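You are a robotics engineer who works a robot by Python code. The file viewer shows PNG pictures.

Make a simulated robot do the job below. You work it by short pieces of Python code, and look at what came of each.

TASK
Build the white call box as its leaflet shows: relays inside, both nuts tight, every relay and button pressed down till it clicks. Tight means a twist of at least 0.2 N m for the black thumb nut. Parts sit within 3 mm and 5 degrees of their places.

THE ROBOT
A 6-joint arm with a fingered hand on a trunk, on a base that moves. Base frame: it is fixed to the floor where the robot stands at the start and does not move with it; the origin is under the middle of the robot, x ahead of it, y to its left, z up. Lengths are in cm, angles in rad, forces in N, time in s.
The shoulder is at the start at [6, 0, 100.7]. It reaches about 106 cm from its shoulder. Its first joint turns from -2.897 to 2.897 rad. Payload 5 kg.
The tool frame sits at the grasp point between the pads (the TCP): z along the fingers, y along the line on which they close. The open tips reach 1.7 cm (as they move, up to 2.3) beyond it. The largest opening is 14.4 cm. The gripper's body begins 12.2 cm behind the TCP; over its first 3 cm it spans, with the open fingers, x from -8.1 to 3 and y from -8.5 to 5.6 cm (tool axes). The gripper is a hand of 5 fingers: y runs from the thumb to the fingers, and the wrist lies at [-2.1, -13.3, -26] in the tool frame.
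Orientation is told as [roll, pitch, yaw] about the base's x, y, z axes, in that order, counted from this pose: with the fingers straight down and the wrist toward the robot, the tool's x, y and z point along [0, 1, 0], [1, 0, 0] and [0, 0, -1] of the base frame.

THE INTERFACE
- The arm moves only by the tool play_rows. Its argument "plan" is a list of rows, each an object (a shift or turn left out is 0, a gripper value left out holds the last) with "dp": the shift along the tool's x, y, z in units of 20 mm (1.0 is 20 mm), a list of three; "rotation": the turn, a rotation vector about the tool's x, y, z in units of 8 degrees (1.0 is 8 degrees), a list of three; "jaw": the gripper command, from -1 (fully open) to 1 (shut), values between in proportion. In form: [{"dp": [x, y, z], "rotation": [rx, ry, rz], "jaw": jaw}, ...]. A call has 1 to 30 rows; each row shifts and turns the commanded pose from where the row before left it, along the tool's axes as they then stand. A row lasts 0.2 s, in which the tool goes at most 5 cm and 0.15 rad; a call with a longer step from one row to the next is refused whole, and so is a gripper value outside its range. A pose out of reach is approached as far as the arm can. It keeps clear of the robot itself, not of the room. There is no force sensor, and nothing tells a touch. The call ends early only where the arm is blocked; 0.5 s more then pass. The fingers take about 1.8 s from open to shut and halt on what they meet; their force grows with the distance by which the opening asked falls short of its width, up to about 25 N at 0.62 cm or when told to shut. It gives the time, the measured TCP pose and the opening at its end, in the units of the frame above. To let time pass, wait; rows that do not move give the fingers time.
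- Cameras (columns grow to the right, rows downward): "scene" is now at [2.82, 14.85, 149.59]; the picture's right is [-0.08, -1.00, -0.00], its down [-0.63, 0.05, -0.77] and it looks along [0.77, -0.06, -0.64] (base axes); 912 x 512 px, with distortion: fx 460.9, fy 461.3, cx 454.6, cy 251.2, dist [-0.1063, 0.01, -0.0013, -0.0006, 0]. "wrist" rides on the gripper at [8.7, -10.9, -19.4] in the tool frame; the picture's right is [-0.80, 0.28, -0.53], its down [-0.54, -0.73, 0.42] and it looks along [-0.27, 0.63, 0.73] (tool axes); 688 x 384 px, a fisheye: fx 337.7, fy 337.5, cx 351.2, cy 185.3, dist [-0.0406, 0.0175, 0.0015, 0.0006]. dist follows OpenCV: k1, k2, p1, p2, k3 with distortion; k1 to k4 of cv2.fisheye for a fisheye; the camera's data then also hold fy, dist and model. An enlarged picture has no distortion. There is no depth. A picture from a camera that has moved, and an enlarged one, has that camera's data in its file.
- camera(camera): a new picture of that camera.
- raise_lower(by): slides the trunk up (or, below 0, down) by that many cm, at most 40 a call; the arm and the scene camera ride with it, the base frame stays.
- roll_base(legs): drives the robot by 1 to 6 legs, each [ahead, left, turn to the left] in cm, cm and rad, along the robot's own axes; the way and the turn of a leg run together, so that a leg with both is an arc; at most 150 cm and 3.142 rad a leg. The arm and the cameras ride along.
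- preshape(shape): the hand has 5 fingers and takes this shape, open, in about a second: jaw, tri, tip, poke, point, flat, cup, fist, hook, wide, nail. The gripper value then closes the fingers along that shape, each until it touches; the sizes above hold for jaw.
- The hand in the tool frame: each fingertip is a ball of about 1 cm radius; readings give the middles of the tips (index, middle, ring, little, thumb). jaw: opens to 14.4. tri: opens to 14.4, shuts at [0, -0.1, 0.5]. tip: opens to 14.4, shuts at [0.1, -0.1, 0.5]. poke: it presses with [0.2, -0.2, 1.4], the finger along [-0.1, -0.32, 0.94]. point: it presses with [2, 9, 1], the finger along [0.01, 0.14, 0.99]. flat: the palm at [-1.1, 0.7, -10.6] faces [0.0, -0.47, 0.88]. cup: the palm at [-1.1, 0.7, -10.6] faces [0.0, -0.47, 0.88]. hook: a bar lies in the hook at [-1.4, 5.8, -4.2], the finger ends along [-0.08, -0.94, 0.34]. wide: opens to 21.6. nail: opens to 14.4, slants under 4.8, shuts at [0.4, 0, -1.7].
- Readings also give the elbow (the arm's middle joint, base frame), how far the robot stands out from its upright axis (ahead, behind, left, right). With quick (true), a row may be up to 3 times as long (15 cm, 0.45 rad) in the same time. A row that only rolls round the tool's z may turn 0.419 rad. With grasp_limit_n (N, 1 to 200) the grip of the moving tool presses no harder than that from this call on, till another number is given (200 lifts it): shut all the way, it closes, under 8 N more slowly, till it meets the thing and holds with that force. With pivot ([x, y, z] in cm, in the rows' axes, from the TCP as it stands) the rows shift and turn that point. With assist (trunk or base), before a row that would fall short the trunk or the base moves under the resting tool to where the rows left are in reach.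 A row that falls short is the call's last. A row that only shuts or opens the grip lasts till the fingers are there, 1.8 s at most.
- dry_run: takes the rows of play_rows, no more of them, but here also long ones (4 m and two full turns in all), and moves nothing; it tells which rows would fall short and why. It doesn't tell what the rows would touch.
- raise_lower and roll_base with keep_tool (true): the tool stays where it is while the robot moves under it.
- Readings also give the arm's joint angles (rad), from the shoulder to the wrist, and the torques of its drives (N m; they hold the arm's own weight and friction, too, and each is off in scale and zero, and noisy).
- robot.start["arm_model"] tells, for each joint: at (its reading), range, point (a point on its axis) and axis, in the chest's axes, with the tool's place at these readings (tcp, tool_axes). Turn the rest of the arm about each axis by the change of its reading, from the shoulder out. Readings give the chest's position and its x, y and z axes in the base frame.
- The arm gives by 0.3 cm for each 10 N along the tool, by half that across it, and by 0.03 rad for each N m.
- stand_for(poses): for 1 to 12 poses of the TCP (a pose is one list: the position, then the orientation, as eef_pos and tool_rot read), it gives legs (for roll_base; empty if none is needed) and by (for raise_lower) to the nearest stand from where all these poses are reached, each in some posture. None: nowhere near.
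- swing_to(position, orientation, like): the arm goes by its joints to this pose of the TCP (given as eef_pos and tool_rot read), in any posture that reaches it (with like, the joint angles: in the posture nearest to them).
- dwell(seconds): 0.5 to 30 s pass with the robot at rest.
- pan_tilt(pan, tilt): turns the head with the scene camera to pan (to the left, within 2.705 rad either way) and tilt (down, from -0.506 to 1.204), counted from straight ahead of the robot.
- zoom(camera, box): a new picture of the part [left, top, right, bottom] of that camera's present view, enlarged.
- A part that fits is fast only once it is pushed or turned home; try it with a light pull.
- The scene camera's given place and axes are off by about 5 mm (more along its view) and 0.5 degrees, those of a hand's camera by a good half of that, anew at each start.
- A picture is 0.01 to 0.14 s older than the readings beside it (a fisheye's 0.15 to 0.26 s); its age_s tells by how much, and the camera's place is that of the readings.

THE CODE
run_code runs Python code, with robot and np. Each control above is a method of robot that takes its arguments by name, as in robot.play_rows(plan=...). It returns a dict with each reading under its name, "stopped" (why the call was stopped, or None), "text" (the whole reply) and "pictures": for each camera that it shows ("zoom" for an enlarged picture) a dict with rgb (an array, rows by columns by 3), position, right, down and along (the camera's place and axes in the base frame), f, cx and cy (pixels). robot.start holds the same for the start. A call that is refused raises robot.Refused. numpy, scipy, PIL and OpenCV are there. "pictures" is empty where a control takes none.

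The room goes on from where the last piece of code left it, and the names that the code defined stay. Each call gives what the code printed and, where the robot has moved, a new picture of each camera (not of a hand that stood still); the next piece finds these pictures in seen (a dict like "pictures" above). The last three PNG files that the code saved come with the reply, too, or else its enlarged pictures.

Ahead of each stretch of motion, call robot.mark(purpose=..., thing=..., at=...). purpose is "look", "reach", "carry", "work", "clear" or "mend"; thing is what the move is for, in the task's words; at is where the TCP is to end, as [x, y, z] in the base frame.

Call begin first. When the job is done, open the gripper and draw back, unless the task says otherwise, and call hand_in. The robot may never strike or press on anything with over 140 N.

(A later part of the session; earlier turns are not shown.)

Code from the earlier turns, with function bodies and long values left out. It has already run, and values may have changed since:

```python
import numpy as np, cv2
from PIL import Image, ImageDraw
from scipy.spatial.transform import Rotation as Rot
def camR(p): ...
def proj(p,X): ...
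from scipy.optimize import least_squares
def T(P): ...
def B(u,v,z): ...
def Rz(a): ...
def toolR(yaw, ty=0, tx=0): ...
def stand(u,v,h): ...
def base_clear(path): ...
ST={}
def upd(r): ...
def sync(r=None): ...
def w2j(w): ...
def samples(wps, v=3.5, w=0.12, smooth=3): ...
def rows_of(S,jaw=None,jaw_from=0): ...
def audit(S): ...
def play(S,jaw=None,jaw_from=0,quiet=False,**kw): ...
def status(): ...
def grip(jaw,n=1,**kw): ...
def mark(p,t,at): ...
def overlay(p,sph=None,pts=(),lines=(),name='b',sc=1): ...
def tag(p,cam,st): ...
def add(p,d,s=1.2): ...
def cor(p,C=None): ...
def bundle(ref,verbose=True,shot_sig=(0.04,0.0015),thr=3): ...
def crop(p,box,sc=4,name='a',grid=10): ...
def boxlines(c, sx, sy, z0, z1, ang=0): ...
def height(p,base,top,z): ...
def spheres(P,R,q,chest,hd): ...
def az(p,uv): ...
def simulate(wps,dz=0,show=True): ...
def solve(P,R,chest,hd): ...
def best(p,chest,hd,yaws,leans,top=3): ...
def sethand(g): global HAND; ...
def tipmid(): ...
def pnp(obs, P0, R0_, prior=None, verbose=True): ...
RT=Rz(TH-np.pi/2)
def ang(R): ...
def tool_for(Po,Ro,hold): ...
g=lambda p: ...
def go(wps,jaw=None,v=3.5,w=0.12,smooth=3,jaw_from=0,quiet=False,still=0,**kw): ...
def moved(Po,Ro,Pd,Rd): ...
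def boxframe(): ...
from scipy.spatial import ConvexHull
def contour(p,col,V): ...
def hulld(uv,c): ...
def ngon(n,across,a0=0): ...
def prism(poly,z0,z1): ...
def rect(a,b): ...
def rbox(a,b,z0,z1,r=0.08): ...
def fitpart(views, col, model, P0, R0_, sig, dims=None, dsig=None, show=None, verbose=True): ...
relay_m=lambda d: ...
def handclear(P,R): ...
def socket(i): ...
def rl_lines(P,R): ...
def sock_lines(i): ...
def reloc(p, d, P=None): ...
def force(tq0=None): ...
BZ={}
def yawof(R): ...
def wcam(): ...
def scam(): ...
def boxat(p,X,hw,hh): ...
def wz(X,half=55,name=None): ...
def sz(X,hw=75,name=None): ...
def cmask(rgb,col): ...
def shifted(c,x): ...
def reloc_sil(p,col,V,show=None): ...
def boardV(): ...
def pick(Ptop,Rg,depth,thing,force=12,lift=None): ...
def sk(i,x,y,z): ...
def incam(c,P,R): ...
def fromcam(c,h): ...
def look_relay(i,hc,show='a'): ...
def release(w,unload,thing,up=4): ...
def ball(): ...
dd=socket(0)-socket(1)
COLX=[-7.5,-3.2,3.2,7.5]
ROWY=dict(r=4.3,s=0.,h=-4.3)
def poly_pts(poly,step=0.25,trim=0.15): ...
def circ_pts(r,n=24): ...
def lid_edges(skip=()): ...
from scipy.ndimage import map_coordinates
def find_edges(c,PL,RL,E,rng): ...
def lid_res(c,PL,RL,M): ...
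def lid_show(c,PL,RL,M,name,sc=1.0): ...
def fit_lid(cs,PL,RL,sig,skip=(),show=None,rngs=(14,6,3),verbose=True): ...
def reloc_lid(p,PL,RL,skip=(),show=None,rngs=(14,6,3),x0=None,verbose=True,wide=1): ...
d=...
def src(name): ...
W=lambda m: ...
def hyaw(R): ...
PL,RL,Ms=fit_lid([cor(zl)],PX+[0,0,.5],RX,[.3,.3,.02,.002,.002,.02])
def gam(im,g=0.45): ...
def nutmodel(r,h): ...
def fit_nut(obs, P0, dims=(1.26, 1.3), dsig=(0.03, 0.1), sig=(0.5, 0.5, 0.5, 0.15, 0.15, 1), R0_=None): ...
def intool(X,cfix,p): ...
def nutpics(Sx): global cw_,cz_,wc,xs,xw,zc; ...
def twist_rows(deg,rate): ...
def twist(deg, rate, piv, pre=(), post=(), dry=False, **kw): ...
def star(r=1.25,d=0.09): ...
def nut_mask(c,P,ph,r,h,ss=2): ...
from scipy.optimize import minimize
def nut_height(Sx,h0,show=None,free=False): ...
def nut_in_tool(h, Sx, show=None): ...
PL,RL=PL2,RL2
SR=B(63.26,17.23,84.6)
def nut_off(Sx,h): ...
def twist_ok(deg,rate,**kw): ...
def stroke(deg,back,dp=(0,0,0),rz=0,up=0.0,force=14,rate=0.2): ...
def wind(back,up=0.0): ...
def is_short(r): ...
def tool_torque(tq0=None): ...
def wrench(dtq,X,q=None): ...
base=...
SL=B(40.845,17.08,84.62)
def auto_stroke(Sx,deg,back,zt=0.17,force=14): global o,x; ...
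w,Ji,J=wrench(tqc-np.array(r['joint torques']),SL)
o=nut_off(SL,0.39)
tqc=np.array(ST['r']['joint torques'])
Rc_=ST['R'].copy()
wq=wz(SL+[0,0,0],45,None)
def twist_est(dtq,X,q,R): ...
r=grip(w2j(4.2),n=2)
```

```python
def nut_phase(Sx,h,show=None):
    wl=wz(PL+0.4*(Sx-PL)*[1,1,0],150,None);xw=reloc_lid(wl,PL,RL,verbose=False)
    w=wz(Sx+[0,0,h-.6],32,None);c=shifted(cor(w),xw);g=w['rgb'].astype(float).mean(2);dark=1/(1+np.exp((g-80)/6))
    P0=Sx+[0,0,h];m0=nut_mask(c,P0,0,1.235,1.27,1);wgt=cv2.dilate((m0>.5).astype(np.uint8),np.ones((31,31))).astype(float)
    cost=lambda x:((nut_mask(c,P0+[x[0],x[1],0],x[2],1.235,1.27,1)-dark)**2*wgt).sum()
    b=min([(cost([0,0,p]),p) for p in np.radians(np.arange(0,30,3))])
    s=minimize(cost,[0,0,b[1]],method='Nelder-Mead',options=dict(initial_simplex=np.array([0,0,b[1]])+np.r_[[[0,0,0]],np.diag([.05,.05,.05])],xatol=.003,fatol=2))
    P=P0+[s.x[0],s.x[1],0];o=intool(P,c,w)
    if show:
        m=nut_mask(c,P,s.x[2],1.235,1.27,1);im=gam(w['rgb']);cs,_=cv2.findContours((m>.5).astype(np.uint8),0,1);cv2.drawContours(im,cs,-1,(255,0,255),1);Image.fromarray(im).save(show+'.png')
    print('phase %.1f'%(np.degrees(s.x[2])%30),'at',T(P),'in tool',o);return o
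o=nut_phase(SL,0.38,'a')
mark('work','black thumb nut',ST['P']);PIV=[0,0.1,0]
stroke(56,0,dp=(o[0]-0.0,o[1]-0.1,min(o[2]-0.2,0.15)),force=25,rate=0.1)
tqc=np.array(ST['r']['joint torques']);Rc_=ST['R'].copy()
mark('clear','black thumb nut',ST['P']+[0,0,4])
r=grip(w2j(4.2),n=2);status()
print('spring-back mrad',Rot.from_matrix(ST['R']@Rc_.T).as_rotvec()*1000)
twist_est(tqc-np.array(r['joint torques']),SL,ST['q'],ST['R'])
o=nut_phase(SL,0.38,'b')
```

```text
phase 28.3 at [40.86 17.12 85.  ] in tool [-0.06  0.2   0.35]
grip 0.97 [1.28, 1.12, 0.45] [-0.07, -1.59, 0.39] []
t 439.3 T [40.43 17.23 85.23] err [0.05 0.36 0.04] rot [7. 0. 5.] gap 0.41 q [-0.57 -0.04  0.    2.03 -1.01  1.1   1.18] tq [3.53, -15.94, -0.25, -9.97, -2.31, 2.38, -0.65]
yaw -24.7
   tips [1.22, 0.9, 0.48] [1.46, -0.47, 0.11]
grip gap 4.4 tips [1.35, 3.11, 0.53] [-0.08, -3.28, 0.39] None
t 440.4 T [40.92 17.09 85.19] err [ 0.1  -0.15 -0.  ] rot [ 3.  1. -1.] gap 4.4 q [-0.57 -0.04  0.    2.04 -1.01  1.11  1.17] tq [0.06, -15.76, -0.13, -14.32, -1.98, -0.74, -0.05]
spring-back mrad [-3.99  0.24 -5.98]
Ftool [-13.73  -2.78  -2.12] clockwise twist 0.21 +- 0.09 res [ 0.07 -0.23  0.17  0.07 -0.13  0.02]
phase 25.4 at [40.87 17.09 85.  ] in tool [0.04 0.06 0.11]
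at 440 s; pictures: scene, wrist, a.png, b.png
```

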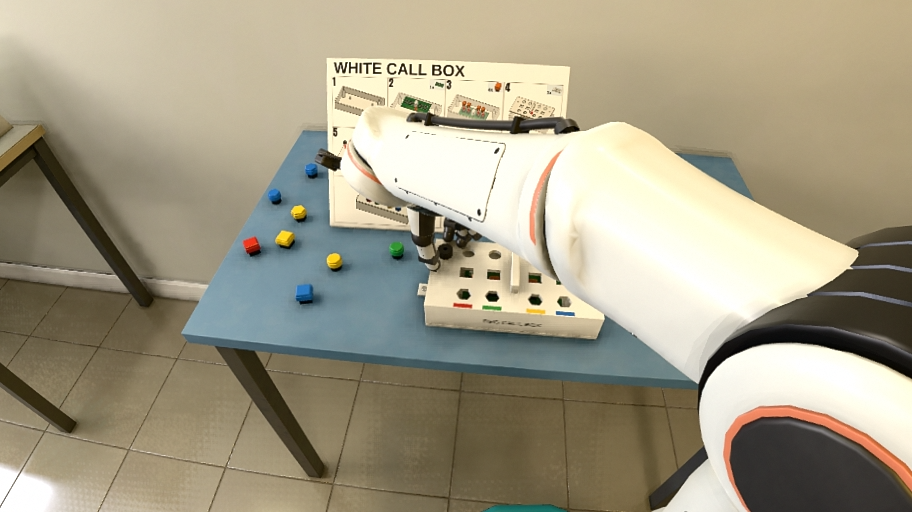

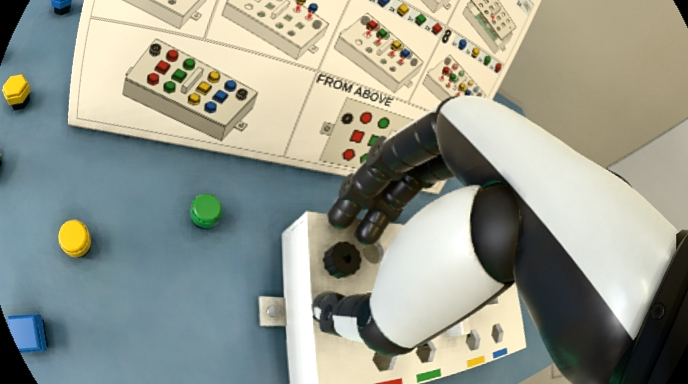

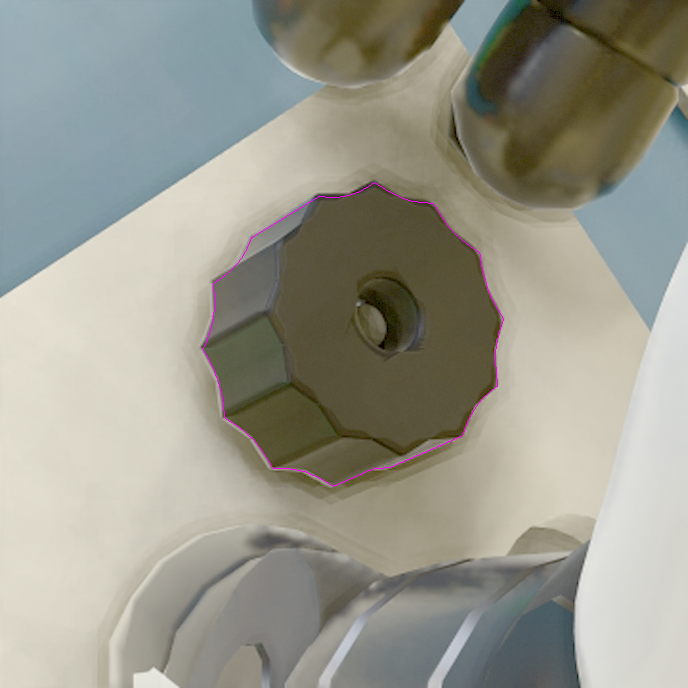

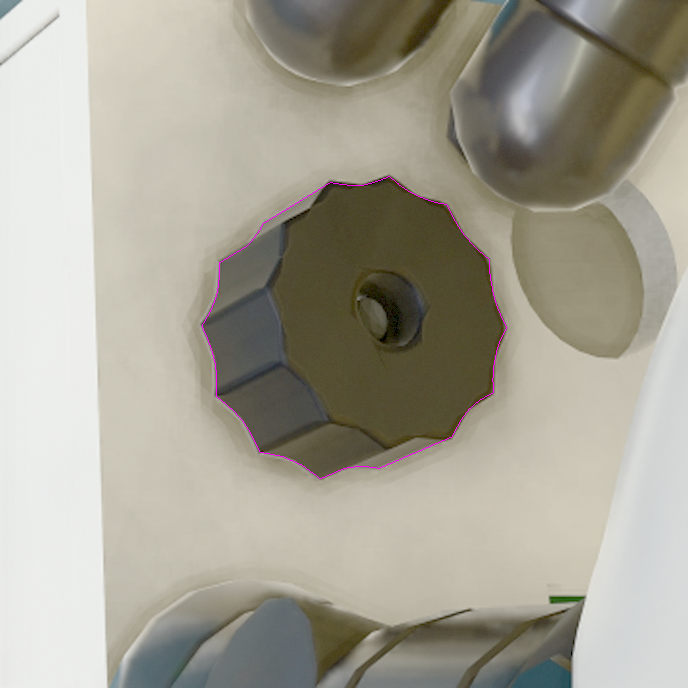

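```python
BT={'rr':(59.7,55.9),'gr':(31.5,21.3),'yr':(21.3,17.3),'br':(3.9,33.5),'rs':(5.2,19.5),'gs':(71.5,56),'ys':(10.7,21.8),'bs':(18.4,9.9),'rh':(64.5,26.3),'gh':(65.5,56.8),'yh':(10.8,28.9),'bh':(8.7,42.7)}
bt=lambda k,z=79.3:B(*BT[k],z)
V={}
for k in ['gr','yr','bs','yh']:
    V[k]=[sz(bt(k),16),wz(bt(k),26)]
def sq(im,n=500):
    h,w=im.shape[:2];s=min(h,w);return cv2.resize(im[(h-s)//2:(h+s)//2,(w-s)//2:(w+s)//2],(n,n),interpolation=cv2.INTER_AREA)
Image.fromarray(np.vstack([np.hstack([gam(sq(V[k][i]['rgb']),.7) for k in ['gr','yr']]) for i in (0,1)])).save('a.png')
Image.fromarray(np.vstack([np.hstack([gam(sq(V[k][i]['rgb']),.7) for k in ['bs','yh']]) for i in (0,1)])).save('b.png')
print(BZ.keys());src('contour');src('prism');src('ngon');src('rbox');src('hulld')
```

```text
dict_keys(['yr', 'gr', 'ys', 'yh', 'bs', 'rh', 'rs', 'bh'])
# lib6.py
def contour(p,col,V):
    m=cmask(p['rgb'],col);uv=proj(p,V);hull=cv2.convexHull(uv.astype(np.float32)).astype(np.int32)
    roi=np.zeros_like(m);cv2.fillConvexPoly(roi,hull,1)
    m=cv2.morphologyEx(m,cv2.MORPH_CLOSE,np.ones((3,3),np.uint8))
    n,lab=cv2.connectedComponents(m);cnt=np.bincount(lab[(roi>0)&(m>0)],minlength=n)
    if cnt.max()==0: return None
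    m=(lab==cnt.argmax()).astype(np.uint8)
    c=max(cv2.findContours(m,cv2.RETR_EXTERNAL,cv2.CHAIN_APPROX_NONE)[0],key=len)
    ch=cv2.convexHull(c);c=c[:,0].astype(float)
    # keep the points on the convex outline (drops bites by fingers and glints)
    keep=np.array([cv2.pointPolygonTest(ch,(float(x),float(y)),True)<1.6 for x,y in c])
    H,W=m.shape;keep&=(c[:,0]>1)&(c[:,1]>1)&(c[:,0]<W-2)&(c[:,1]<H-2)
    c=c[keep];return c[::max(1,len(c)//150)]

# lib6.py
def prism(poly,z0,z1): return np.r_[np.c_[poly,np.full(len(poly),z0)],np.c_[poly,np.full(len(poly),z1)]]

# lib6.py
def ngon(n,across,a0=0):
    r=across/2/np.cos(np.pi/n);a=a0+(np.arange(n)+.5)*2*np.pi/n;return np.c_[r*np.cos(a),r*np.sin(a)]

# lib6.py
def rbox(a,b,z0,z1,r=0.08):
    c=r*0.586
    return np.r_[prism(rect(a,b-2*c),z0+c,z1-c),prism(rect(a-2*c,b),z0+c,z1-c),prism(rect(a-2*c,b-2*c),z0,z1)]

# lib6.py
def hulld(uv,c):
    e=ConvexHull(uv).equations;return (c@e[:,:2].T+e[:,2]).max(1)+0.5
at 440 s; pictures: a.png, b.png
```

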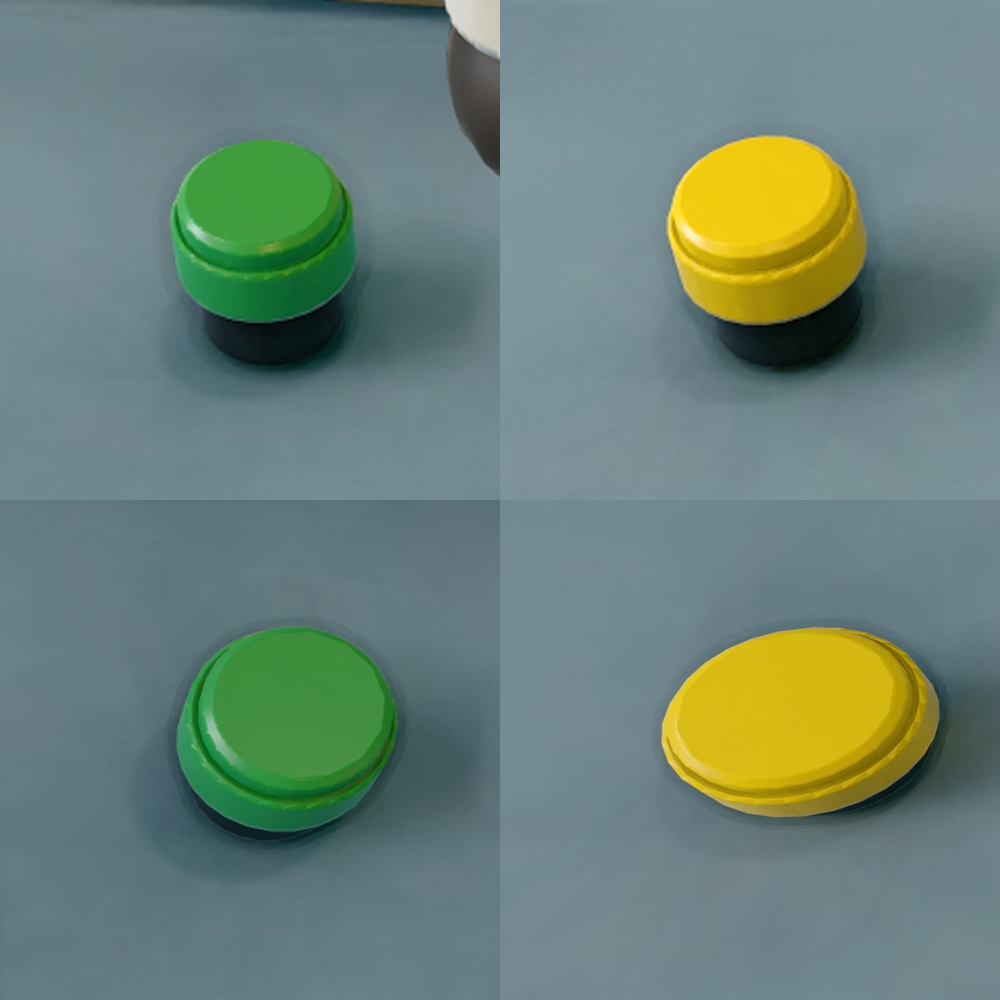

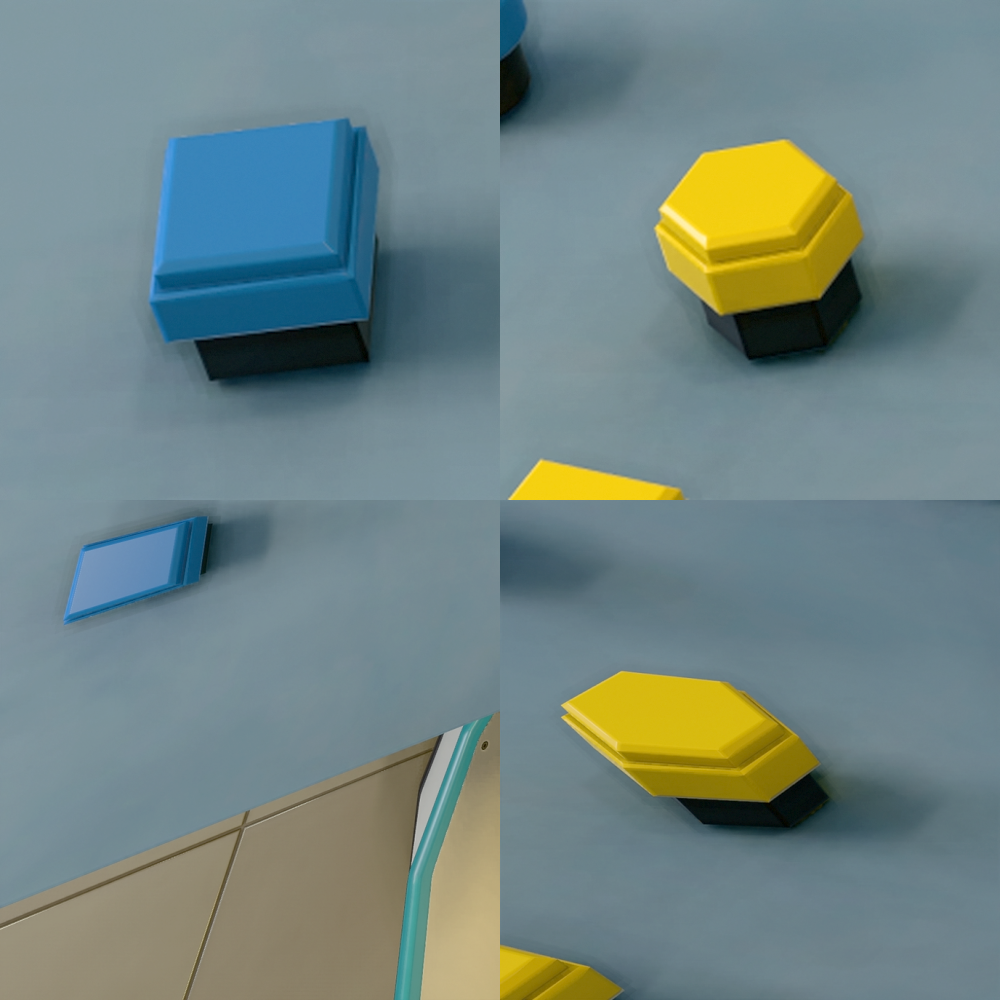

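```python
code=r'''
BCOL={'r':'red','g':'green','y':'yellow','b':'blue'}
BD0=dict(W=2.5,hb=0.9,W2=2.3,H=1.35,S=2.0,L=1.05,c1=0.04,c2=0.12)
BD={k:dict(BD0) for k in 'rsh'}
def bring(sh,w): return ngon(24,w*np.cos(np.pi/48)) if sh=='r' else ngon(4,w) if sh=='s' else ngon(6,w,np.pi/6)
def bpieces(sh,d):
    ring=lambda w,z:np.c_[bring(sh,w),np.full(len(bring(sh,w)),z)]
    return [np.r_[ring(d['W'],0),ring(d['W'],d['hb']-d['c1']),ring(d['W']-2*d['c1'],d['hb'])],
            np.r_[ring(d['W2'],d['hb']),ring(d['W2'],d['H']-d['c2']),ring(d['W2']-2*d['c2'],d['H'])],
            np.r_[ring(d['S'],0),ring(d['S'],-d['L'])]]
def capness(rgb,col):
    f=cv2.GaussianBlur(rgb.astype(np.float32),(0,0),0.8);R_,G_,B_=f[...,0],f[...,1],f[...,2]
    return {'r':R_-np.maximum(G_,B_),'g':G_-np.maximum(R_,B_)*.5-(R_+B_)*.25,'y':np.minimum(R_,G_*1.2)-B_,'b':B_-R_}[col],f.mean(2)
def bedges(c,key,P,R,d,rng,stem=True):
    col,sh=key
    if '_cap' not in c or c['_cap'][0]!=col: c['_cap']=(col,)+capness(c['rgb'],col)
    cap,lum=c['_cap'][1:];Hh,Ww=cap.shape
    pcs=bpieces(sh,d);uvs=[proj(c,P+p@R.T) for p in pcs];hs=[ConvexHull(u) for u in uvs];out=[]
    size=np.ptp(uvs[0],axis=0).max();step=size/45
    s=np.arange(-rng-4,rng+4.01,0.5)
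    for k in range(3 if stem else 2):
        vs=hs[k].vertices
        for a,b in zip(vs,np.roll(vs,-1)):
            e=uvs[k][b]-uvs[k][a];Ln=np.linalg.norm(e)
            if Ln<2: continue
            t=e/Ln;n=np.array([t[1],-t[0]]);m=max(1,int(round(Ln/step)))
            for f in (np.arange(m)+.5)/m:
                uv=uvs[k][a]+f*e
                if any((hs[j].equations[:,:2]@uv+hs[j].equations[:,2]).max()<2.0 for j in (0,1) if j!=k): continue
                if min(uv)<rng+6 or uv[0]>Ww-rng-6 or uv[1]>Hh-rng-6: continue
                q=uv+s[:,None]*n;pf=lambda im:np.mean([map_coordinates(im,[q[:,1]+w*t[1],q[:,0]+w*t[0]],order=1) for w in(-1,0,1)],0)
                pc,pl=pf(cap),pf(lum)
                g=-np.gradient(pc)*2 if k<2 else np.gradient(pl)*2
                g[:7]=0;g[-7:]=0;mx=g.max()
                if mx<2.0: continue
                pk=[j for j in range(1,len(g)-1) if g[j]>=g[j-1] and g[j]>g[j+1] and g[j]>0.45*mx]
                if not pk: continue
                j=pk[-1] if k<2 else pk[0]
                i0,i1=max(j-7,0),min(j+7,len(s)-1)
                if k<2 and (pc[i0]<18 or pc[i1]>0.72*pc[i0]): continue
                if k==2 and (pl[i0]>65 or pl[i1]<pl[i0]+22 or pc[i0]>30): continue
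                den=g[j-1]-2*g[j]+g[j+1];o=s[j]+(0.25*(g[j-1]-g[j+1])/den if den<0 else 0)
                out.append((k,a,b,f,uv+o*n,n))
    if not out: return None
    off=np.cumsum([0]+[len(p) for p in pcs])
    return dict(k=np.array([o[0] for o in out]),a=np.array([off[o[0]]+o[1] for o in out]),b=np.array([off[o[0]]+o[2] for o in out]),f=np.array([o[3] for o in out]),uv=np.array([o[4] for o in out]),n=np.array([o[5] for o in out]))
def bres(c,sh,P,R,d,M):
    U=proj(c,P+np.concatenate(bpieces(sh,d))@R.T);uv=U[M['a']]*(1-M['f'][:,None])+U[M['b']]*M['f'][:,None]
    e=U[M['b']]-U[M['a']];e/=np.linalg.norm(e,axis=1,keepdims=True)+1e-9
    return ((uv-M['uv'])*np.c_[e[:,1],-e[:,0]]).sum(1)
def bshow(cs,key,P,R,d,Ms,name=None,n=420):
    ims=[]
    for c,M in zip(cs,Ms):
        uvs=[proj(c,P+p@R.T) for p in bpieces(key[1],d)];al=np.concatenate(uvs);m=(al.max(0)+al.min(0))/2;k=n/(np.ptp(al,axis=0).max()*1.55)
        A=np.array([[k,0,n/2-k*m[0]],[0,k,n/2-k*m[1]]]);im=gam(cv2.warpAffine(c['rgb'],A,(n,n),flags=cv2.INTER_CUBIC),.7);tr=lambda u:np.round((u@A[:,:2].T+A[:,2])*16).astype(np.int32)
        for u in uvs: cv2.polylines(im,[tr(u[ConvexHull(u).vertices])],True,(255,255,255),1,cv2.LINE_AA,4)
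        if M is not None:
            for u,e in zip(tr(M['uv']),bres(c,key[1],P,R,d,M)): cv2.circle(im,(int(u[0]),int(u[1])),26,(255,0,255) if abs(e)<1.2 else (255,0,0),-1,cv2.LINE_AA,4)
        ims.append(im)
    im=np.hstack(ims)
    if name: Image.fromarray(im).save(name+'.png')
    return im
def bfit(cs,key,P0,R0_,sig,rngs=(22,10,5,3),show=None,verbose=True,stem=True,coarse=True):
    sh=key[1];d=BD[sh];sig=np.array(sig,float).copy()
    if sh=='r': sig[5]=1e-4
    x=np.zeros(6);pose=lambda x:(P0+x[:3],Rot.from_rotvec(x[3:]).as_matrix()@R0_)
    if coarse:
        f=fitpart(cs,BCOL[key[0]],lambda _:np.concatenate(bpieces(sh,d)[:2]),P0,R0_,sig,verbose=False)
        if f is not None: x=np.r_[f[0]-P0,Rot.from_matrix(f[1]@R0_.T).as_rotvec()];rngs=rngs[1:]
    for rng in rngs:
        Ms=[bedges(c,key,*pose(x),d,rng,stem) for c in cs]
        if all(M is None for M in Ms): print('no edges');return None
        s=least_squares(lambda x:np.r_[np.concatenate([bres(c,sh,*pose(x),d,M) for c,M in zip(cs,Ms) if M is not None]),1.5*x/sig],x,loss='cauchy',f_scale=max(rng/5,0.7),x_scale=np.minimum(sig,.1));x=s.x
    P,R=pose(x);sd=1.5*np.sqrt(np.diag(np.linalg.inv(s.jac.T@s.jac)))
    if verbose: print(key,'at',T(P),'ang',ang(R),[(int((abs(bres(c,sh,P,R,d,M))<1.2).sum()),len(M['k']),round(float(np.median(abs(bres(c,sh,P,R,d,M)))),2)) for c,M in zip(cs,Ms) if M is not None],'sd',np.round(sd[:3],2),np.round(np.degrees(sd[3:]),1))
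    if show: bshow(cs,key,P,R,d,Ms,show)
    return P,R,Ms
'''
open('lib9.py','w').write(code);exec(code)
for k in ['rs','ys','rh','br','bh','gs','gh']: V[k]=[sz(bt(k),16)]
FB={}
def tablefit(k,cs,z=79.0,show=None,a0s=None):
    best_=None
    for a in (a0s if a0s is not None else [0] if k[1]=='r' else [0,30,60] if k[1]=='s' else [0,20,40]):
        f=fitpart(cs,BCOL[k[0]],lambda _:np.concatenate(bpieces(k[1],BD[k[1]])[:2]),bt(k,z),RT@Rz(np.radians(a)),[1,1,.01 if len(cs)==1 else .2,1e-4,1e-4,1],verbose=False)
        if f is not None and (best_ is None or f[3]<best_[3]): best_=f
    if best_ is None: return None
    return bfit(cs,k,best_[0],best_[1],[.5,.5,.003 if len(cs)==1 else .2,1e-4,1e-4,.3],coarse=False,rngs=(10,5,3),show=show)
ims=[]
for k in ['gr','yr','yh','bs','rs','ys','br','bh']:
    cs=[cor(p) for p in V[k]][:(1 if k=='bs' else 2)];f=tablefit(k,cs);FB[k]=(cs,f)
    ims.append(bshow(cs,k,f[0],f[1],BD[k[1]],f[2],n=330))
Image.fromarray(np.vstack([np.hstack(ims[:2]),np.hstack(ims[2:5]),np.hstack(ims[5:8]+[ims[7]*0])])).save('a.png')
```

```text
gr at [31.74 21.38 79.17] ang [ 0.   0.  -5.4] [(49, 133, 1.53), (51, 127, 2.07)] sd [0.01 0.01 0.01] [0. 0. 0.]
yr at [21.53 17.5  78.94] ang [-0.   -0.    2.34] [(43, 147, 2.52), (46, 107, 2.19)] sd [0.   0.01 0.01] [0. 0. 0.]
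yh at [10.72 29.41 78.72] ang [-0.    0.   21.77] [(71, 149, 1.26), (57, 113, 1.1)] sd [0.01 0.02 0.02] [0.  0.  0.5]
bs at [18.58 10.08 79.  ] ang [-0.    0.   15.08] [(100, 144, 0.32)] sd [0. 0. 0.] [0.  0.  0.2]
rs at [ 5.2  19.62 79.  ] ang [-0.   -0.   37.16] [(104, 144, 0.33)] sd [0.   0.01 0.  ] [0.  0.  0.2]
ys at [10.81 21.96 79.  ] ang [-0.   -0.   -9.74] [(78, 140, 0.66)] sd [0.01 0.01 0.  ] [0.  0.  0.3]
br at [ 4.03 33.69 79.  ] ang [-0.   -0.    2.29] [(89, 160, 0.86)] sd [0.01 0.01 0.  ] [0. 0. 0.]
bh at [ 8.7  43.01 79.  ] ang [ -0.    -0.   -11.27] [(100, 153, 0.49)] sd [0.01 0.01 0.  ] [0.  0.  0.4]
at 440 s; pictures: a.png
```

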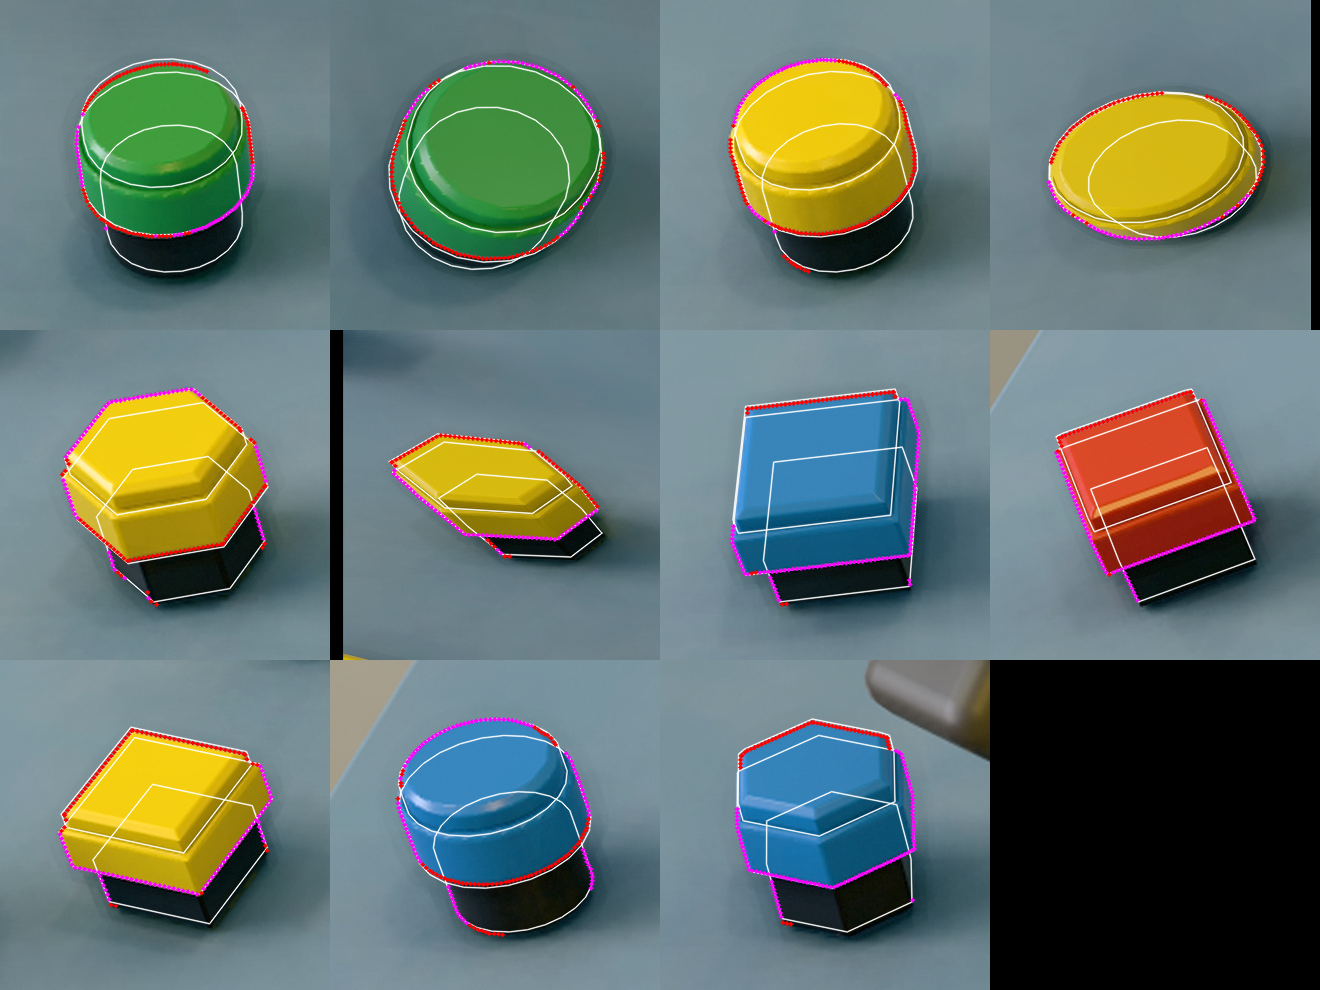

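```python
views=[]
for k,(cs,f) in FB.items():
    for c in cs: views.append([k,c,f[0].copy(),f[1].copy()])
for k,p in BZ.items():
    c=cor(p)
    try: f=tablefit(k,[c])
    except Exception as e: print(k,e);continue
    if f is not None: views.append([k,c,f[0],f[1]])
names=['W','hb','W2','H','S','L','c1','c2'];d0=np.array([BD0[n] for n in names]);ds=np.array([.1,.1,.1,.1,.1,.1,.03,.06])
dd=d0.copy()
for v in views: v[2]=v[2]+(v[1]['position']-v[2])*(79.0-v[2][2])/(v[1]['position'][2]-v[2][2])
for rng in (12,6,4,3):
    d=dict(zip(names,dd));Ms=[bedges(v[1],v[0],v[2],v[3],d,rng) for v in views]
    def res(x):
        d=dict(zip(names,dd+x[:8]));r=[]
        for i,(v,M) in enumerate(zip(views,Ms)):
            y=x[8+4*i:12+4*i];r.append(bres(v[1],v[0][1],v[2]+y[:3],Rz(y[3])@v[3],d,M));r.append([(v[2][2]+y[2]-77.95-d['L'])/.05,y[3]/(.001 if v[0][1]=='r' else .2)])
        return np.r_[np.concatenate(r),(dd+x[:8]-d0)/ds]
    s=least_squares(res,np.zeros(8+4*len(views)),loss='cauchy',f_scale=max(rng/5,.7),x_scale=.03,max_nfev=12);dd=dd+s.x[:8]
    for i,v in enumerate(views): y=s.x[8+4*i:12+4*i];v[2]=v[2]+y[:3];v[3]=Rz(y[3])@v[3]
    print(rng,dict(zip(names,np.round(dd,3))),np.median(abs(s.fun)))
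d=dict(zip(names,dd))
for v,M in zip(views,Ms): e=bres(v[1],v[0][1],v[2],v[3],d,M);print(v[0],v[1]['cam'],T(v[2]),ang(v[3])[2],len(e),np.round(np.median(abs(e)),2),[np.round(np.median(e[M['k']==j]),2) for j in range(3) if (M['k']==j).any()])
```

```text
Traceback (most recent call last):
  File "code169", line 5, in <module>
    c=cor(p)
TypeError: list indices must be integers or slices, not str
at 440 s; pictures: none, as the robot has not moved
```

```python
views=[]
for k,(cs,f) in FB.items():
    for c in cs: views.append([k,c,f[0].copy(),f[1].copy()])
for k,ps in BZ.items():
    for p in ps:
        try:
            c=cor(p);f=tablefit(k,[c])
        except Exception as e: print(k,e);continue
        if f is not None and sum(abs(bres(c,k[1],f[0],f[1],BD0,f[2][0]))<2)>60: views.append([k,c,f[0],f[1]])
names=['W','hb','W2','H','S','L','c1','c2'];d0=np.array([BD0[n] for n in names]);ds=np.array([.1,.1,.1,.1,.1,.1,.03,.06])
dd=d0.copy()
for v in views: v[2]=v[2]+(v[1]['position']-v[2])*(79.0-v[2][2])/(v[1]['position'][2]-v[2][2])
from scipy.sparse import lil_matrix
def joint(views,dd,zprior):
  for rng in (12,6,4,3):
    d=dict(zip(names,dd));Ms=[bedges(v[1],v[0],v[2],v[3],d,rng) for v in views]
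    def res(x):
        d=dict(zip(names,dd+x[:8]));r=[]
        for i,(v,M) in enumerate(zip(views,Ms)):
            y=x[8+4*i:12+4*i];r.append(bres(v[1],v[0][1],v[2]+y[:3],Rz(y[3])@v[3],d,M));r.append([(v[2][2]+y[2]-77.95-d['L'])/zprior,y[3]/(.001 if v[0][1]=='r' else .2)])
        return np.r_[np.concatenate(r),(dd+x[:8]-d0)/ds]
    n=sum(len(M['k'])+2 for M in Ms)+8;Sp=lil_matrix((n,8+4*len(views)));Sp[:,:8]=1;o=0
    for i,M in enumerate(Ms): Sp[o:o+len(M['k'])+2,8+4*i:12+4*i]=1;o+=len(M['k'])+2
    s=least_squares(res,np.zeros(8+4*len(views)),loss='cauchy',f_scale=max(rng/5,.7),x_scale=.03,max_nfev=15,jac_sparsity=Sp);dd=dd+s.x[:8]
    for i,v in enumerate(views): y=s.x[8+4*i:12+4*i];v[2]=v[2]+y[:3];v[3]=Rz(y[3])@v[3]
    print(rng,dict(zip(names,[round(float(a),3) for a in dd])),np.median(abs(s.fun)))
  return dd,Ms
dd,Ms=joint(views,dd,.05)
d=dict(zip(names,dd))
for v,M in zip(views,Ms): e=bres(v[1],v[0][1],v[2],v[3],d,M);print(v[0],v[1]['cam'],T(v[2]),ang(v[3])[2],len(e),np.round(np.median(abs(e)),2),[float(np.round(np.median(e[M['k']==j]),2)) for j in range(3) if (M['k']==j).any()])
```

```text
yr at [21.63 17.49 78.65] ang [-0.   -0.   -1.46] [(79, 131, 0.9)] sd [0.01 0.01 0.03] [0. 0. 0.]
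yr at [21.72 17.57 78.61] ang [-0.    0.   -6.65] [(77, 135, 0.81)] sd [0.02 0.01 0.03] [0. 0. 0.]
gr at [31.68 21.44 78.99] ang [-0.    0.    3.88] [(79, 140, 0.82)] sd [0.   0.01 0.  ] [0. 0. 0.]
gr at [32.19 21.69 78.51] ang [-0.    0.   -0.39] [(101, 146, 0.37)] sd [0.03 0.03 0.03] [0. 0. 0.]
ys at [10.93 21.91 78.99] ang [ 0.    0.   -9.93] [(87, 90, 0.24)] sd [0. 0. 0.] [0.  0.  0.2]
ys at [10.89 21.83 78.93] ang [-0.   -0.   -9.82] [(92, 134, 0.31)] sd [0.02 0.01 0.03] [0.  0.  0.1]
yh at [10.98 29.01 78.99] ang [ 0.   0.  21.4] [(45, 101, 1.66)] sd [0. 0. 0.] [0.  0.  0.4]
yh at [10.93 28.95 79.  ] ang [-0.    0.   22.02] [(84, 128, 0.41)] sd [0.01 0.01 0.  ] [0.  0.  0.7]
bs at [18.62 10.07 78.89] ang [-0.  0. 15.] [(99, 130, 0.23)] sd [0.   0.01 0.02] [0.  0.  0.1]
bs at [18.81 10.06 79.01] ang [ 0.   -0.   14.92] [(84, 146, 0.58)] sd [0. 0. 0.] [0.  0.  0.2]
rh at [64.47 26.53 79.  ] ang [ -0.     0.   -15.25] [(51, 134, 2.11)] sd [0. 0. 0.] [0.  0.  0.3]
rh at [64.54 26.48 79.  ] ang [ -0.     0.   -14.66] [(124, 155, 0.54)] sd [0.02 0.01 0.  ] [0.  0.  1.1]
rs at [ 5.4  19.63 79.  ] ang [-0.   -0.   37.24] [(102, 143, 0.34)] sd [0.   0.01 0.  ] [0.  0.  0.2]
bh at [ 8.82 42.7  79.  ] ang [  0.   0. -11.] [(93, 147, 0.66)] sd [0. 0. 0.] [0.  0.  0.3]
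bh at [ 8.88 42.78 79.  ] ang [ -0.    -0.   -11.14] [(87, 99, 0.41)] sd [0.01 0.01 0.  ] [0.  0.  0.6]
bh at [ 8.74 42.92 79.  ] ang [ -0.    -0.   -11.42] [(69, 69, 0.13)] sd [0.02 0.01 0.  ] [0.  0.  1.4]
12 {'W': 2.495, 'hb': 0.905, 'W2': 2.265, 'H': 1.302, 'S': 2.005, 'L': 1.096, 'c1': 0.038, 'c2': 0.135} 0.5124808725887071
6 {'W': 2.5, 'hb': 0.893, 'W2': 2.25, 'H': 1.303, 'S': 1.999, 'L': 1.113, 'c1': 0.05, 'c2': 0.133} 0.3692281972147547
4 {'W': 2.501, 'hb': 0.891, 'W2': 2.248, 'H': 1.303, 'S': 1.997, 'L': 1.118, 'c1': 0.052, 'c2': 0.134} 0.33167090899383533
3 {'W': 2.501, 'hb': 0.889, 'W2': 2.247, 'H': 1.303, 'S': 1.996, 'L': 1.123, 'c1': 0.054, 'c2': 0.135} 0.3124266226990462
gr scene [31.66 21.52 78.99] -5.396392168883377 144 0.29 [0.16, 0.23, -1.86]
gr wrist [31.78 21.49 79.03] -5.385684585971415 121 0.83 [-0.67, -1.0]
yr scene [21.51 17.47 79.04] 2.3337571110068103 145 0.25 [0.19, 0.22, -0.8]
yr wrist [21.56 17.49 79.01] 2.3371060646294075 89 0.97 [-0.96]
yh scene [10.87 29.14 79.05] 21.524963387448384 144 0.18 [0.13, 0.08, 0.04]
yh wrist [10.92 29.23 79.01] 21.662995871115417 116 0.24 [-0.27, -0.01, 0.7]
bs scene [18.58 10.08 79.01] 14.998186691319582 146 0.26 [-0.18, -0.34, -0.08]
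rs scene [ 5.2  19.62 79.  ] 37.20008016171132 147 0.22 [-0.21, 0.07, -0.09]
ys scene [10.81 21.96 79.  ] -9.725758866211923 140 0.35 [0.34, 0.31, 0.63]
br scene [ 4.01 33.72 79.05] 2.298680342061938 159 0.43 [-0.24, -0.35, -0.3]
bh scene [ 8.69 43.01 79.01] -11.244890204195164 163 0.26 [-0.15, -0.34, -0.2]
yr wrist [21.51 17.47 79.  ] -1.4465878564675323 124 0.43 [0.24, 0.45]
yr wrist [21.5  17.43 79.01] -6.648261096991621 131 0.36 [0.24, 0.21]
gr wrist [31.68 21.44 78.99] 3.875622694771026 137 0.43 [0.36, 0.46]
gr wrist [31.63 21.41 79.01] -0.3974692114937541 144 0.36 [0.52, 0.28, 0.78]
ys wrist [10.92 21.91 78.99] -9.946932069593233 92 0.21 [0.2]
ys wrist [10.9  21.83 79.02] -9.880560838470148 134 0.39 [0.54, 0.25, -0.67]
yh wrist [10.94 28.99 79.05] 21.780606823186485 130 0.42 [0.49, 0.14, -0.52]
bs wrist [18.59 10.07 78.98] 14.980513478121262 129 0.29 [0.31, 0.25, 0.76]
bs wrist [18.81 10.06 79.02] 14.926286226360029 144 0.74 [-0.48, -1.33, 0.31]
rh wrist [64.46 26.54 79.02] -15.126577288690472 133 1.23 [-1.24, -0.53, -2.38]
rh scene [64.55 26.49 79.02] -14.765458837881294 162 0.15 [-0.02, -0.17, 0.03]
rs wrist [ 5.4  19.63 79.  ] 37.23675146543255 146 0.12 [-0.06, -0.1, 0.14]
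bh wrist [ 8.81 42.7  79.02] -11.007256678960841 125 0.44 [-0.32, -1.96, 0.04]
bh wrist [ 8.88 42.79 79.01] -11.06316591678352 112 0.42 [-0.26, -0.83, -0.65]
bh wrist [ 8.74 42.92 79.  ] -11.418982150787947 69 0.13 [0.05]
at 440 s; pictures: none, as the robot has not moved
```

```python
for k in 'rsh': BD[k]=dict(W=2.5,hb=0.895,W2=2.25,H=1.303,S=2.0,L=1.11,c1=0.05,c2=0.135)
BP={'gr':(31.68,21.46,0),'yr':(21.51,17.47,0),'br':(4.01,33.7,0),'yh':(10.9,29.1,21.7),'bs':(18.6,10.08,15.0),'rs':(5.25,19.62,37.2),'ys':(10.85,21.92,-9.8),'bh':(8.75,42.9,-11.2),'rh':(64.52,26.5,-14.9),'rr':(59.7,55.9,0),'gs':(71.5,56,40),'gh':(65.5,56.8,0)}
BN={k:{'r':'red','g':'green','y':'yellow','b':'blue'}[k[0]]+' '+{'r':'round','s':'square','h':'hexagonal'}[k[1]]+' button' for k in BP}
ZB=79.05
bp=lambda k:B(BP[k][0],BP[k][1],ZB)
bR=lambda k:RT@Rz(np.radians(BP[k][2]))
BALL=np.array([0.02,0.05,0.68])   # middle between the two fingertip balls, tool frame
def grasp_pose(Pb,Rg,g=0.95): return Pb+[0,0,g]-Rg@BALL
sync();mark('clear','black thumb nut',ST['P']+[0,0,3.5])
go([(ST['cP']+[0,0,3.5],None,1.8)],quiet=True)
r=robot.preshape(shape='tip');upd(r)
Rg=toolR(np.radians(-20));Pg=grasp_pose(bp('gr'),Rg);mark('reach',BN['gr'],Pg)
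sethand(4.0)
S=samples([(B(34.5,20.0,88.0),Rg,3.0),(Pg+[0,0,4.2],Rg,2.5),(Pg+[0,0,2.2],Rg,1.2)]);print(audit(S))
play(S+[S[-1]]*2,w2j(4.0))
wa=wz(bp('gr')+[0,0,.4],34);za=sz(bp('gr')+[0,0,.3],16)
f=bfit([cor(wa)],'gr',bp('gr'),RT,[.5,.5,.5,1e-4,1e-4,1e-4],show='a');f2=bfit([cor(za)],'gr',bp('gr'),RT,[.5,.5,.003,1e-4,1e-4,1e-4],show='b')
print(ST['r']['fingertips'])
```

```text
{'e': np.float64(0.0), 'm': np.float64(0.61), 'q5': np.float64(1.11), 'dq': np.float64(0.06), 'leaf': (np.float64(4.0), 'hand13'), 'wall': (np.float64(35.0), 'hand15'), 'q': array([-0.65,  0.21,  0.  ,  1.79, -1.02,  1.11,  1.17]), 'n': 8}
t 445.1 T [31.47 21.46 82.78] err [-0.03  0.22 -0.1 ] rot [-6.  2. -5.] gap 4.1 q [-0.65  0.21  0.    1.79 -1.02  1.12  1.17] tq [0.18, -22.23, -0.28, -13.81, -1.98, -0.75, -0.05]
gr at [31.89 21.38 79.18] ang [0. 0. 0.] [(100, 111, 0.5)] sd [0.02 0.02 0.04] [0. 0. 0.]
gr at [31.67 21.46 79.05] ang [-0. -0. -0.] [(114, 126, 0.43)] sd [0.01 0.01 0.  ] [0. 0. 0.]
[[0.1, 3.0, 0.48], [-1.29, -0.52, -6.68], [-3.63, -1.08, -7.96], [-5.18, -1.15, -8.74], [0.05, -3.12, 0.45]]
at 445 s; pictures: scene, wrist, a.png, b.png
```

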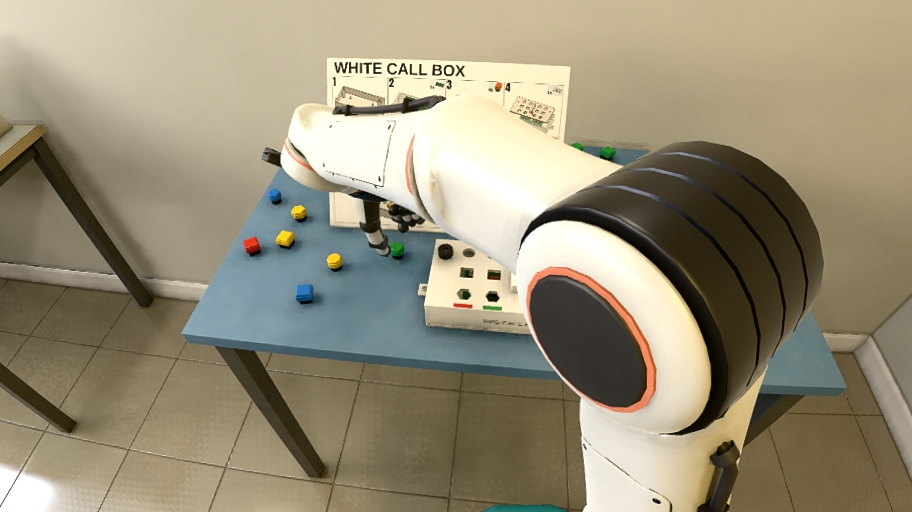

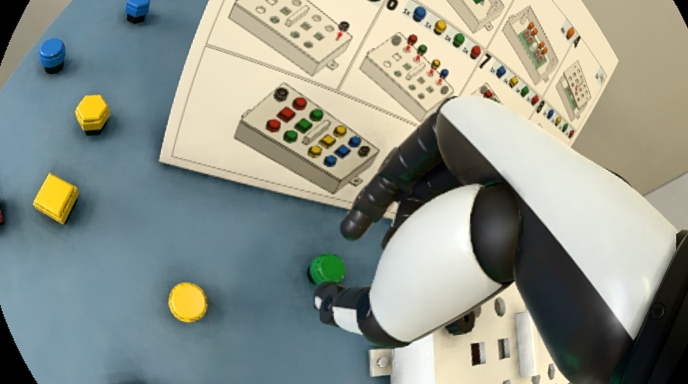

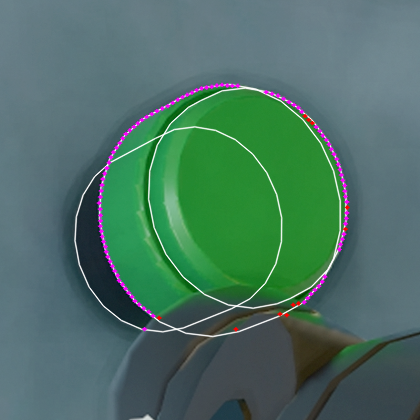

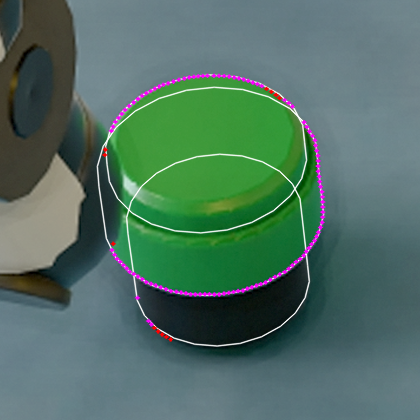

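```python
def bpick(k,Pw,Rg,g=1.0,force=16):
    sync();Pg=grasp_pose(Pw,Rg,g);d=Pg-ST['cP']
    go([(ST['cP']+d*[1,1,0.35],Rg,1.0),(Pg,Rg,0.8)],quiet=True)
    grip(1.0,n=2,grasp_limit_n=force);status()
def inhand(k,P0,R0_,sig=(.4,.4,.4,.05,.05,.1),show='a'):
    w=wz(P0+[0,0,.2],32);f=bfit([cor(w)],k,P0,R0_,sig,show=show)
    h=(ST['R'].T@(f[0]-ST['P']),ST['R'].T@f[1]);print('in tool',h[0]);return h
Pw=f[0]*0.7+0.3*(f[0]+(f[0]-cor(wa)['position'])*(ZB-f[0][2])/(f[0][2]-cor(wa)['position'][2]))
bpick('gr',Pw,Rg)
hb_=inhand('gr',Pw,RT);zb=sz(Pw+[0,0,.5],24,'b')
```

```text
grip gap 1.93 tips [0.04, 1.78, 0.6] [-0.06, -2.06, 0.32] None
t 448.7 T [32.02 21.34 80.97] err [ 0.04 -0.1   0.15] rot [ 6. -1.  5.] gap 1.93 q [-0.64  0.22  0.    1.84 -1.03  1.05  1.23] tq [0.26, -21.04, -0.29, -13.06, -1.76, -0.58, -0.09]
gr at [31.85 21.34 79.14] ang [-0.79  2.    0.  ] [(81, 96, 0.44)] sd [0.04 0.03 0.06] [1.  1.4 0. ]
in tool [ 0.16 -0.06  1.83]
at 449 s; pictures: scene, wrist, a.png, b.png
```

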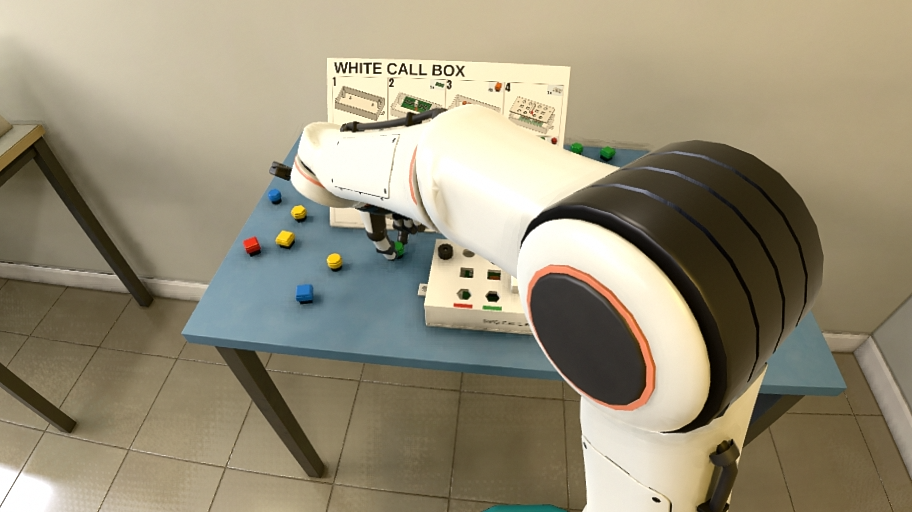

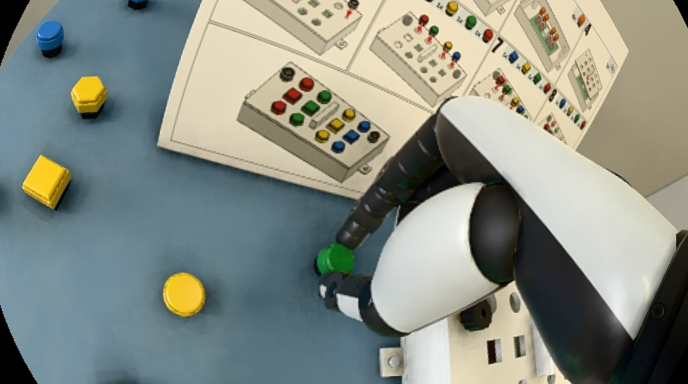

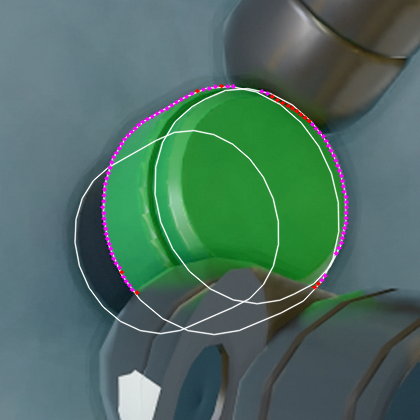

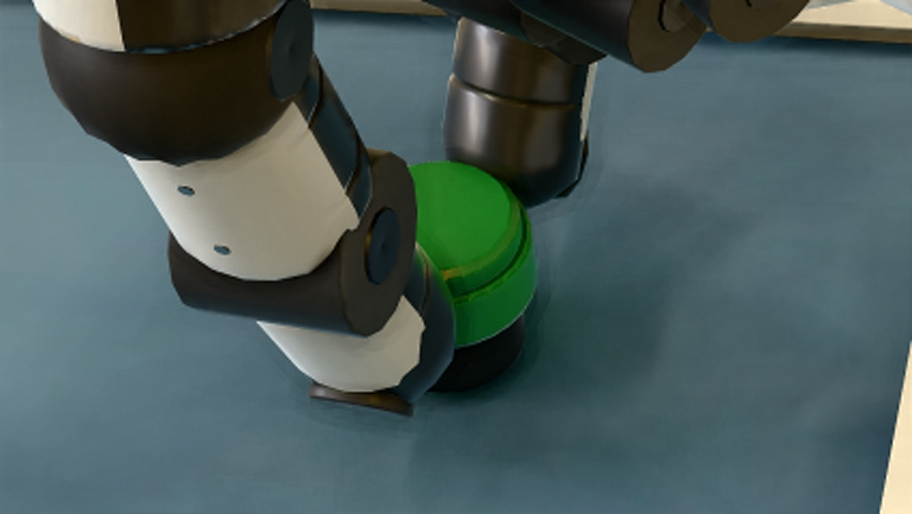

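```python
CI={'r':0,'g':1,'y':2,'b':3}
FILLED=[]
def hole(k): return PL+RL@np.array([COLX[CI[k[0]]],ROWY[k[1]],0])
def bmeasure(k,h,sig=(.3,.3,.3,.05,.05,.06),use_scene=True,show='a',both=True):
    P0=ST['P']+ST['R']@h[0];R0_=ST['R']@h[1]
    wl=wz(PL*0.55+0.45*hole(k),150);xw=reloc_lid(wl,PL,RL,skip=FILLED)
    w=wz(P0-[0,0,.0],36);cw=shifted(cor(w),xw);cs=[cw]
    P0=cw['position']+camR(cw)@(camR(cor(w)).T@(P0-cor(w)['position']));R0_=camR(cw)@camR(cor(w)).T@R0_
    def rep(f,t):
        b=RL.T@(f[0]-1.11*f[1][:,2]-hole(k));a=Rot.from_matrix(RL.T@f[1]).as_euler('xyz',degrees=True);print('  ',t,'stem end vs hole',np.round(b,3),'tilt/yaw',np.round(a,1))
    f=bfit(cs,k,P0,R0_,sig,show=show);rep(f,'wrist')
    if use_scene:
        zl=sz(PL,100);xs=reloc_lid(zl,PL,RL,skip=FILLED)
        if xs is not None:
            z=sz(P0,16);cs.append(shifted(cor(z),xs))
            f2=bfit(cs,k,f[0],f[1],sig,show=show,coarse=False,rngs=(12,6,3))
            if f2 is not None: rep(f2,'both ');f=f2
    c0=cor(w);Rw=camR(c0)@camR(cw).T@f[1]
    return f[0],f[1],(intool(f[0],cw,w),ST['R'].T@Rw)
def upright(R):
    return Rot.from_rotvec(np.cross(R[:,2],RL[:,2])).as_matrix()@R
k='gr';Ri=toolR(np.radians(-30));Hh=hole(k)
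hup=(hb_[0],ST['R'].T@upright(ST['R']@hb_[1]))
Pt=Hh+[0,0,1.11+0.45]-Ri@hb_[0];mark('carry',BN[k],Pt-[0,0,1.5])
P0=ST['cP'];sethand(2.4)
S=samples([(P0+[0,0,2.5],None,1.3),(B(33.5,21.0,87.3),None),(B(37,20.5,88.8),None),(B(45.5,19,88.8),Ri),(Pt+[0,0,1.0],Ri,2.5),(Pt,Ri,0.8)]);print(audit(S))
play(S+[S[-1]]*2);tq0=np.array(ST['r']['joint torques'])
Pb,Rb,hb_=bmeasure(k,hb_);print(hb_[0])
```

```text
{'e': np.float64(0.0), 'm': np.float64(0.49), 'q5': np.float64(1.06), 'dq': np.float64(0.06), 'leaf': (np.float64(3.7), 'hand15'), 'wall': (np.float64(35.4), 'hand15'), 'q': array([-0.41, -0.12,  0.  ,  2.07, -0.99,  1.1 ,  1.08]), 'n': 12}
t 451.8 T [49.11 18.26 86.53] err [-0.02 -0.16 -0.08] rot [-3.  1.  2.] gap 1.93 q [-0.41 -0.12  0.    2.08 -0.99  1.1   1.08] tq [-0.26, -14.93, -0.15, -14.07, -2.0, -0.86, -0.01]
reloc_lid wrist [0.03 0.06 0.17] [-0.6 -2.2 -0.3] inl 190 / 228 med 0.21
gr at [49.   18.48 84.45] ang [  0.14   0.57 -10.15] [(92, 118, 0.43)] sd [0.02 0.02 0.04] [0.4 0.4 0. ]
   wrist stem end vs hole [0.18 0.12 0.12] tilt/yaw [  0.1   0.5 -10.4]
reloc_lid scene [-0.03  0.01  0.  ] [-0.1  0.2  0.7] inl 343 / 396 med 0.16
gr at [48.79 18.38 84.78] ang [  2.14  -2.36 -10.14] [(69, 113, 0.86), (47, 98, 1.26)] sd [0.01 0.   0.01] [0.3 0.4 0. ]
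   both  stem end vs hole [0.04 0.06 0.45] tilt/yaw [  2.3  -2.2 -10.5]
[ 0.41 -0.1   1.59]
at 452 s; pictures: scene, wrist, a.png
```

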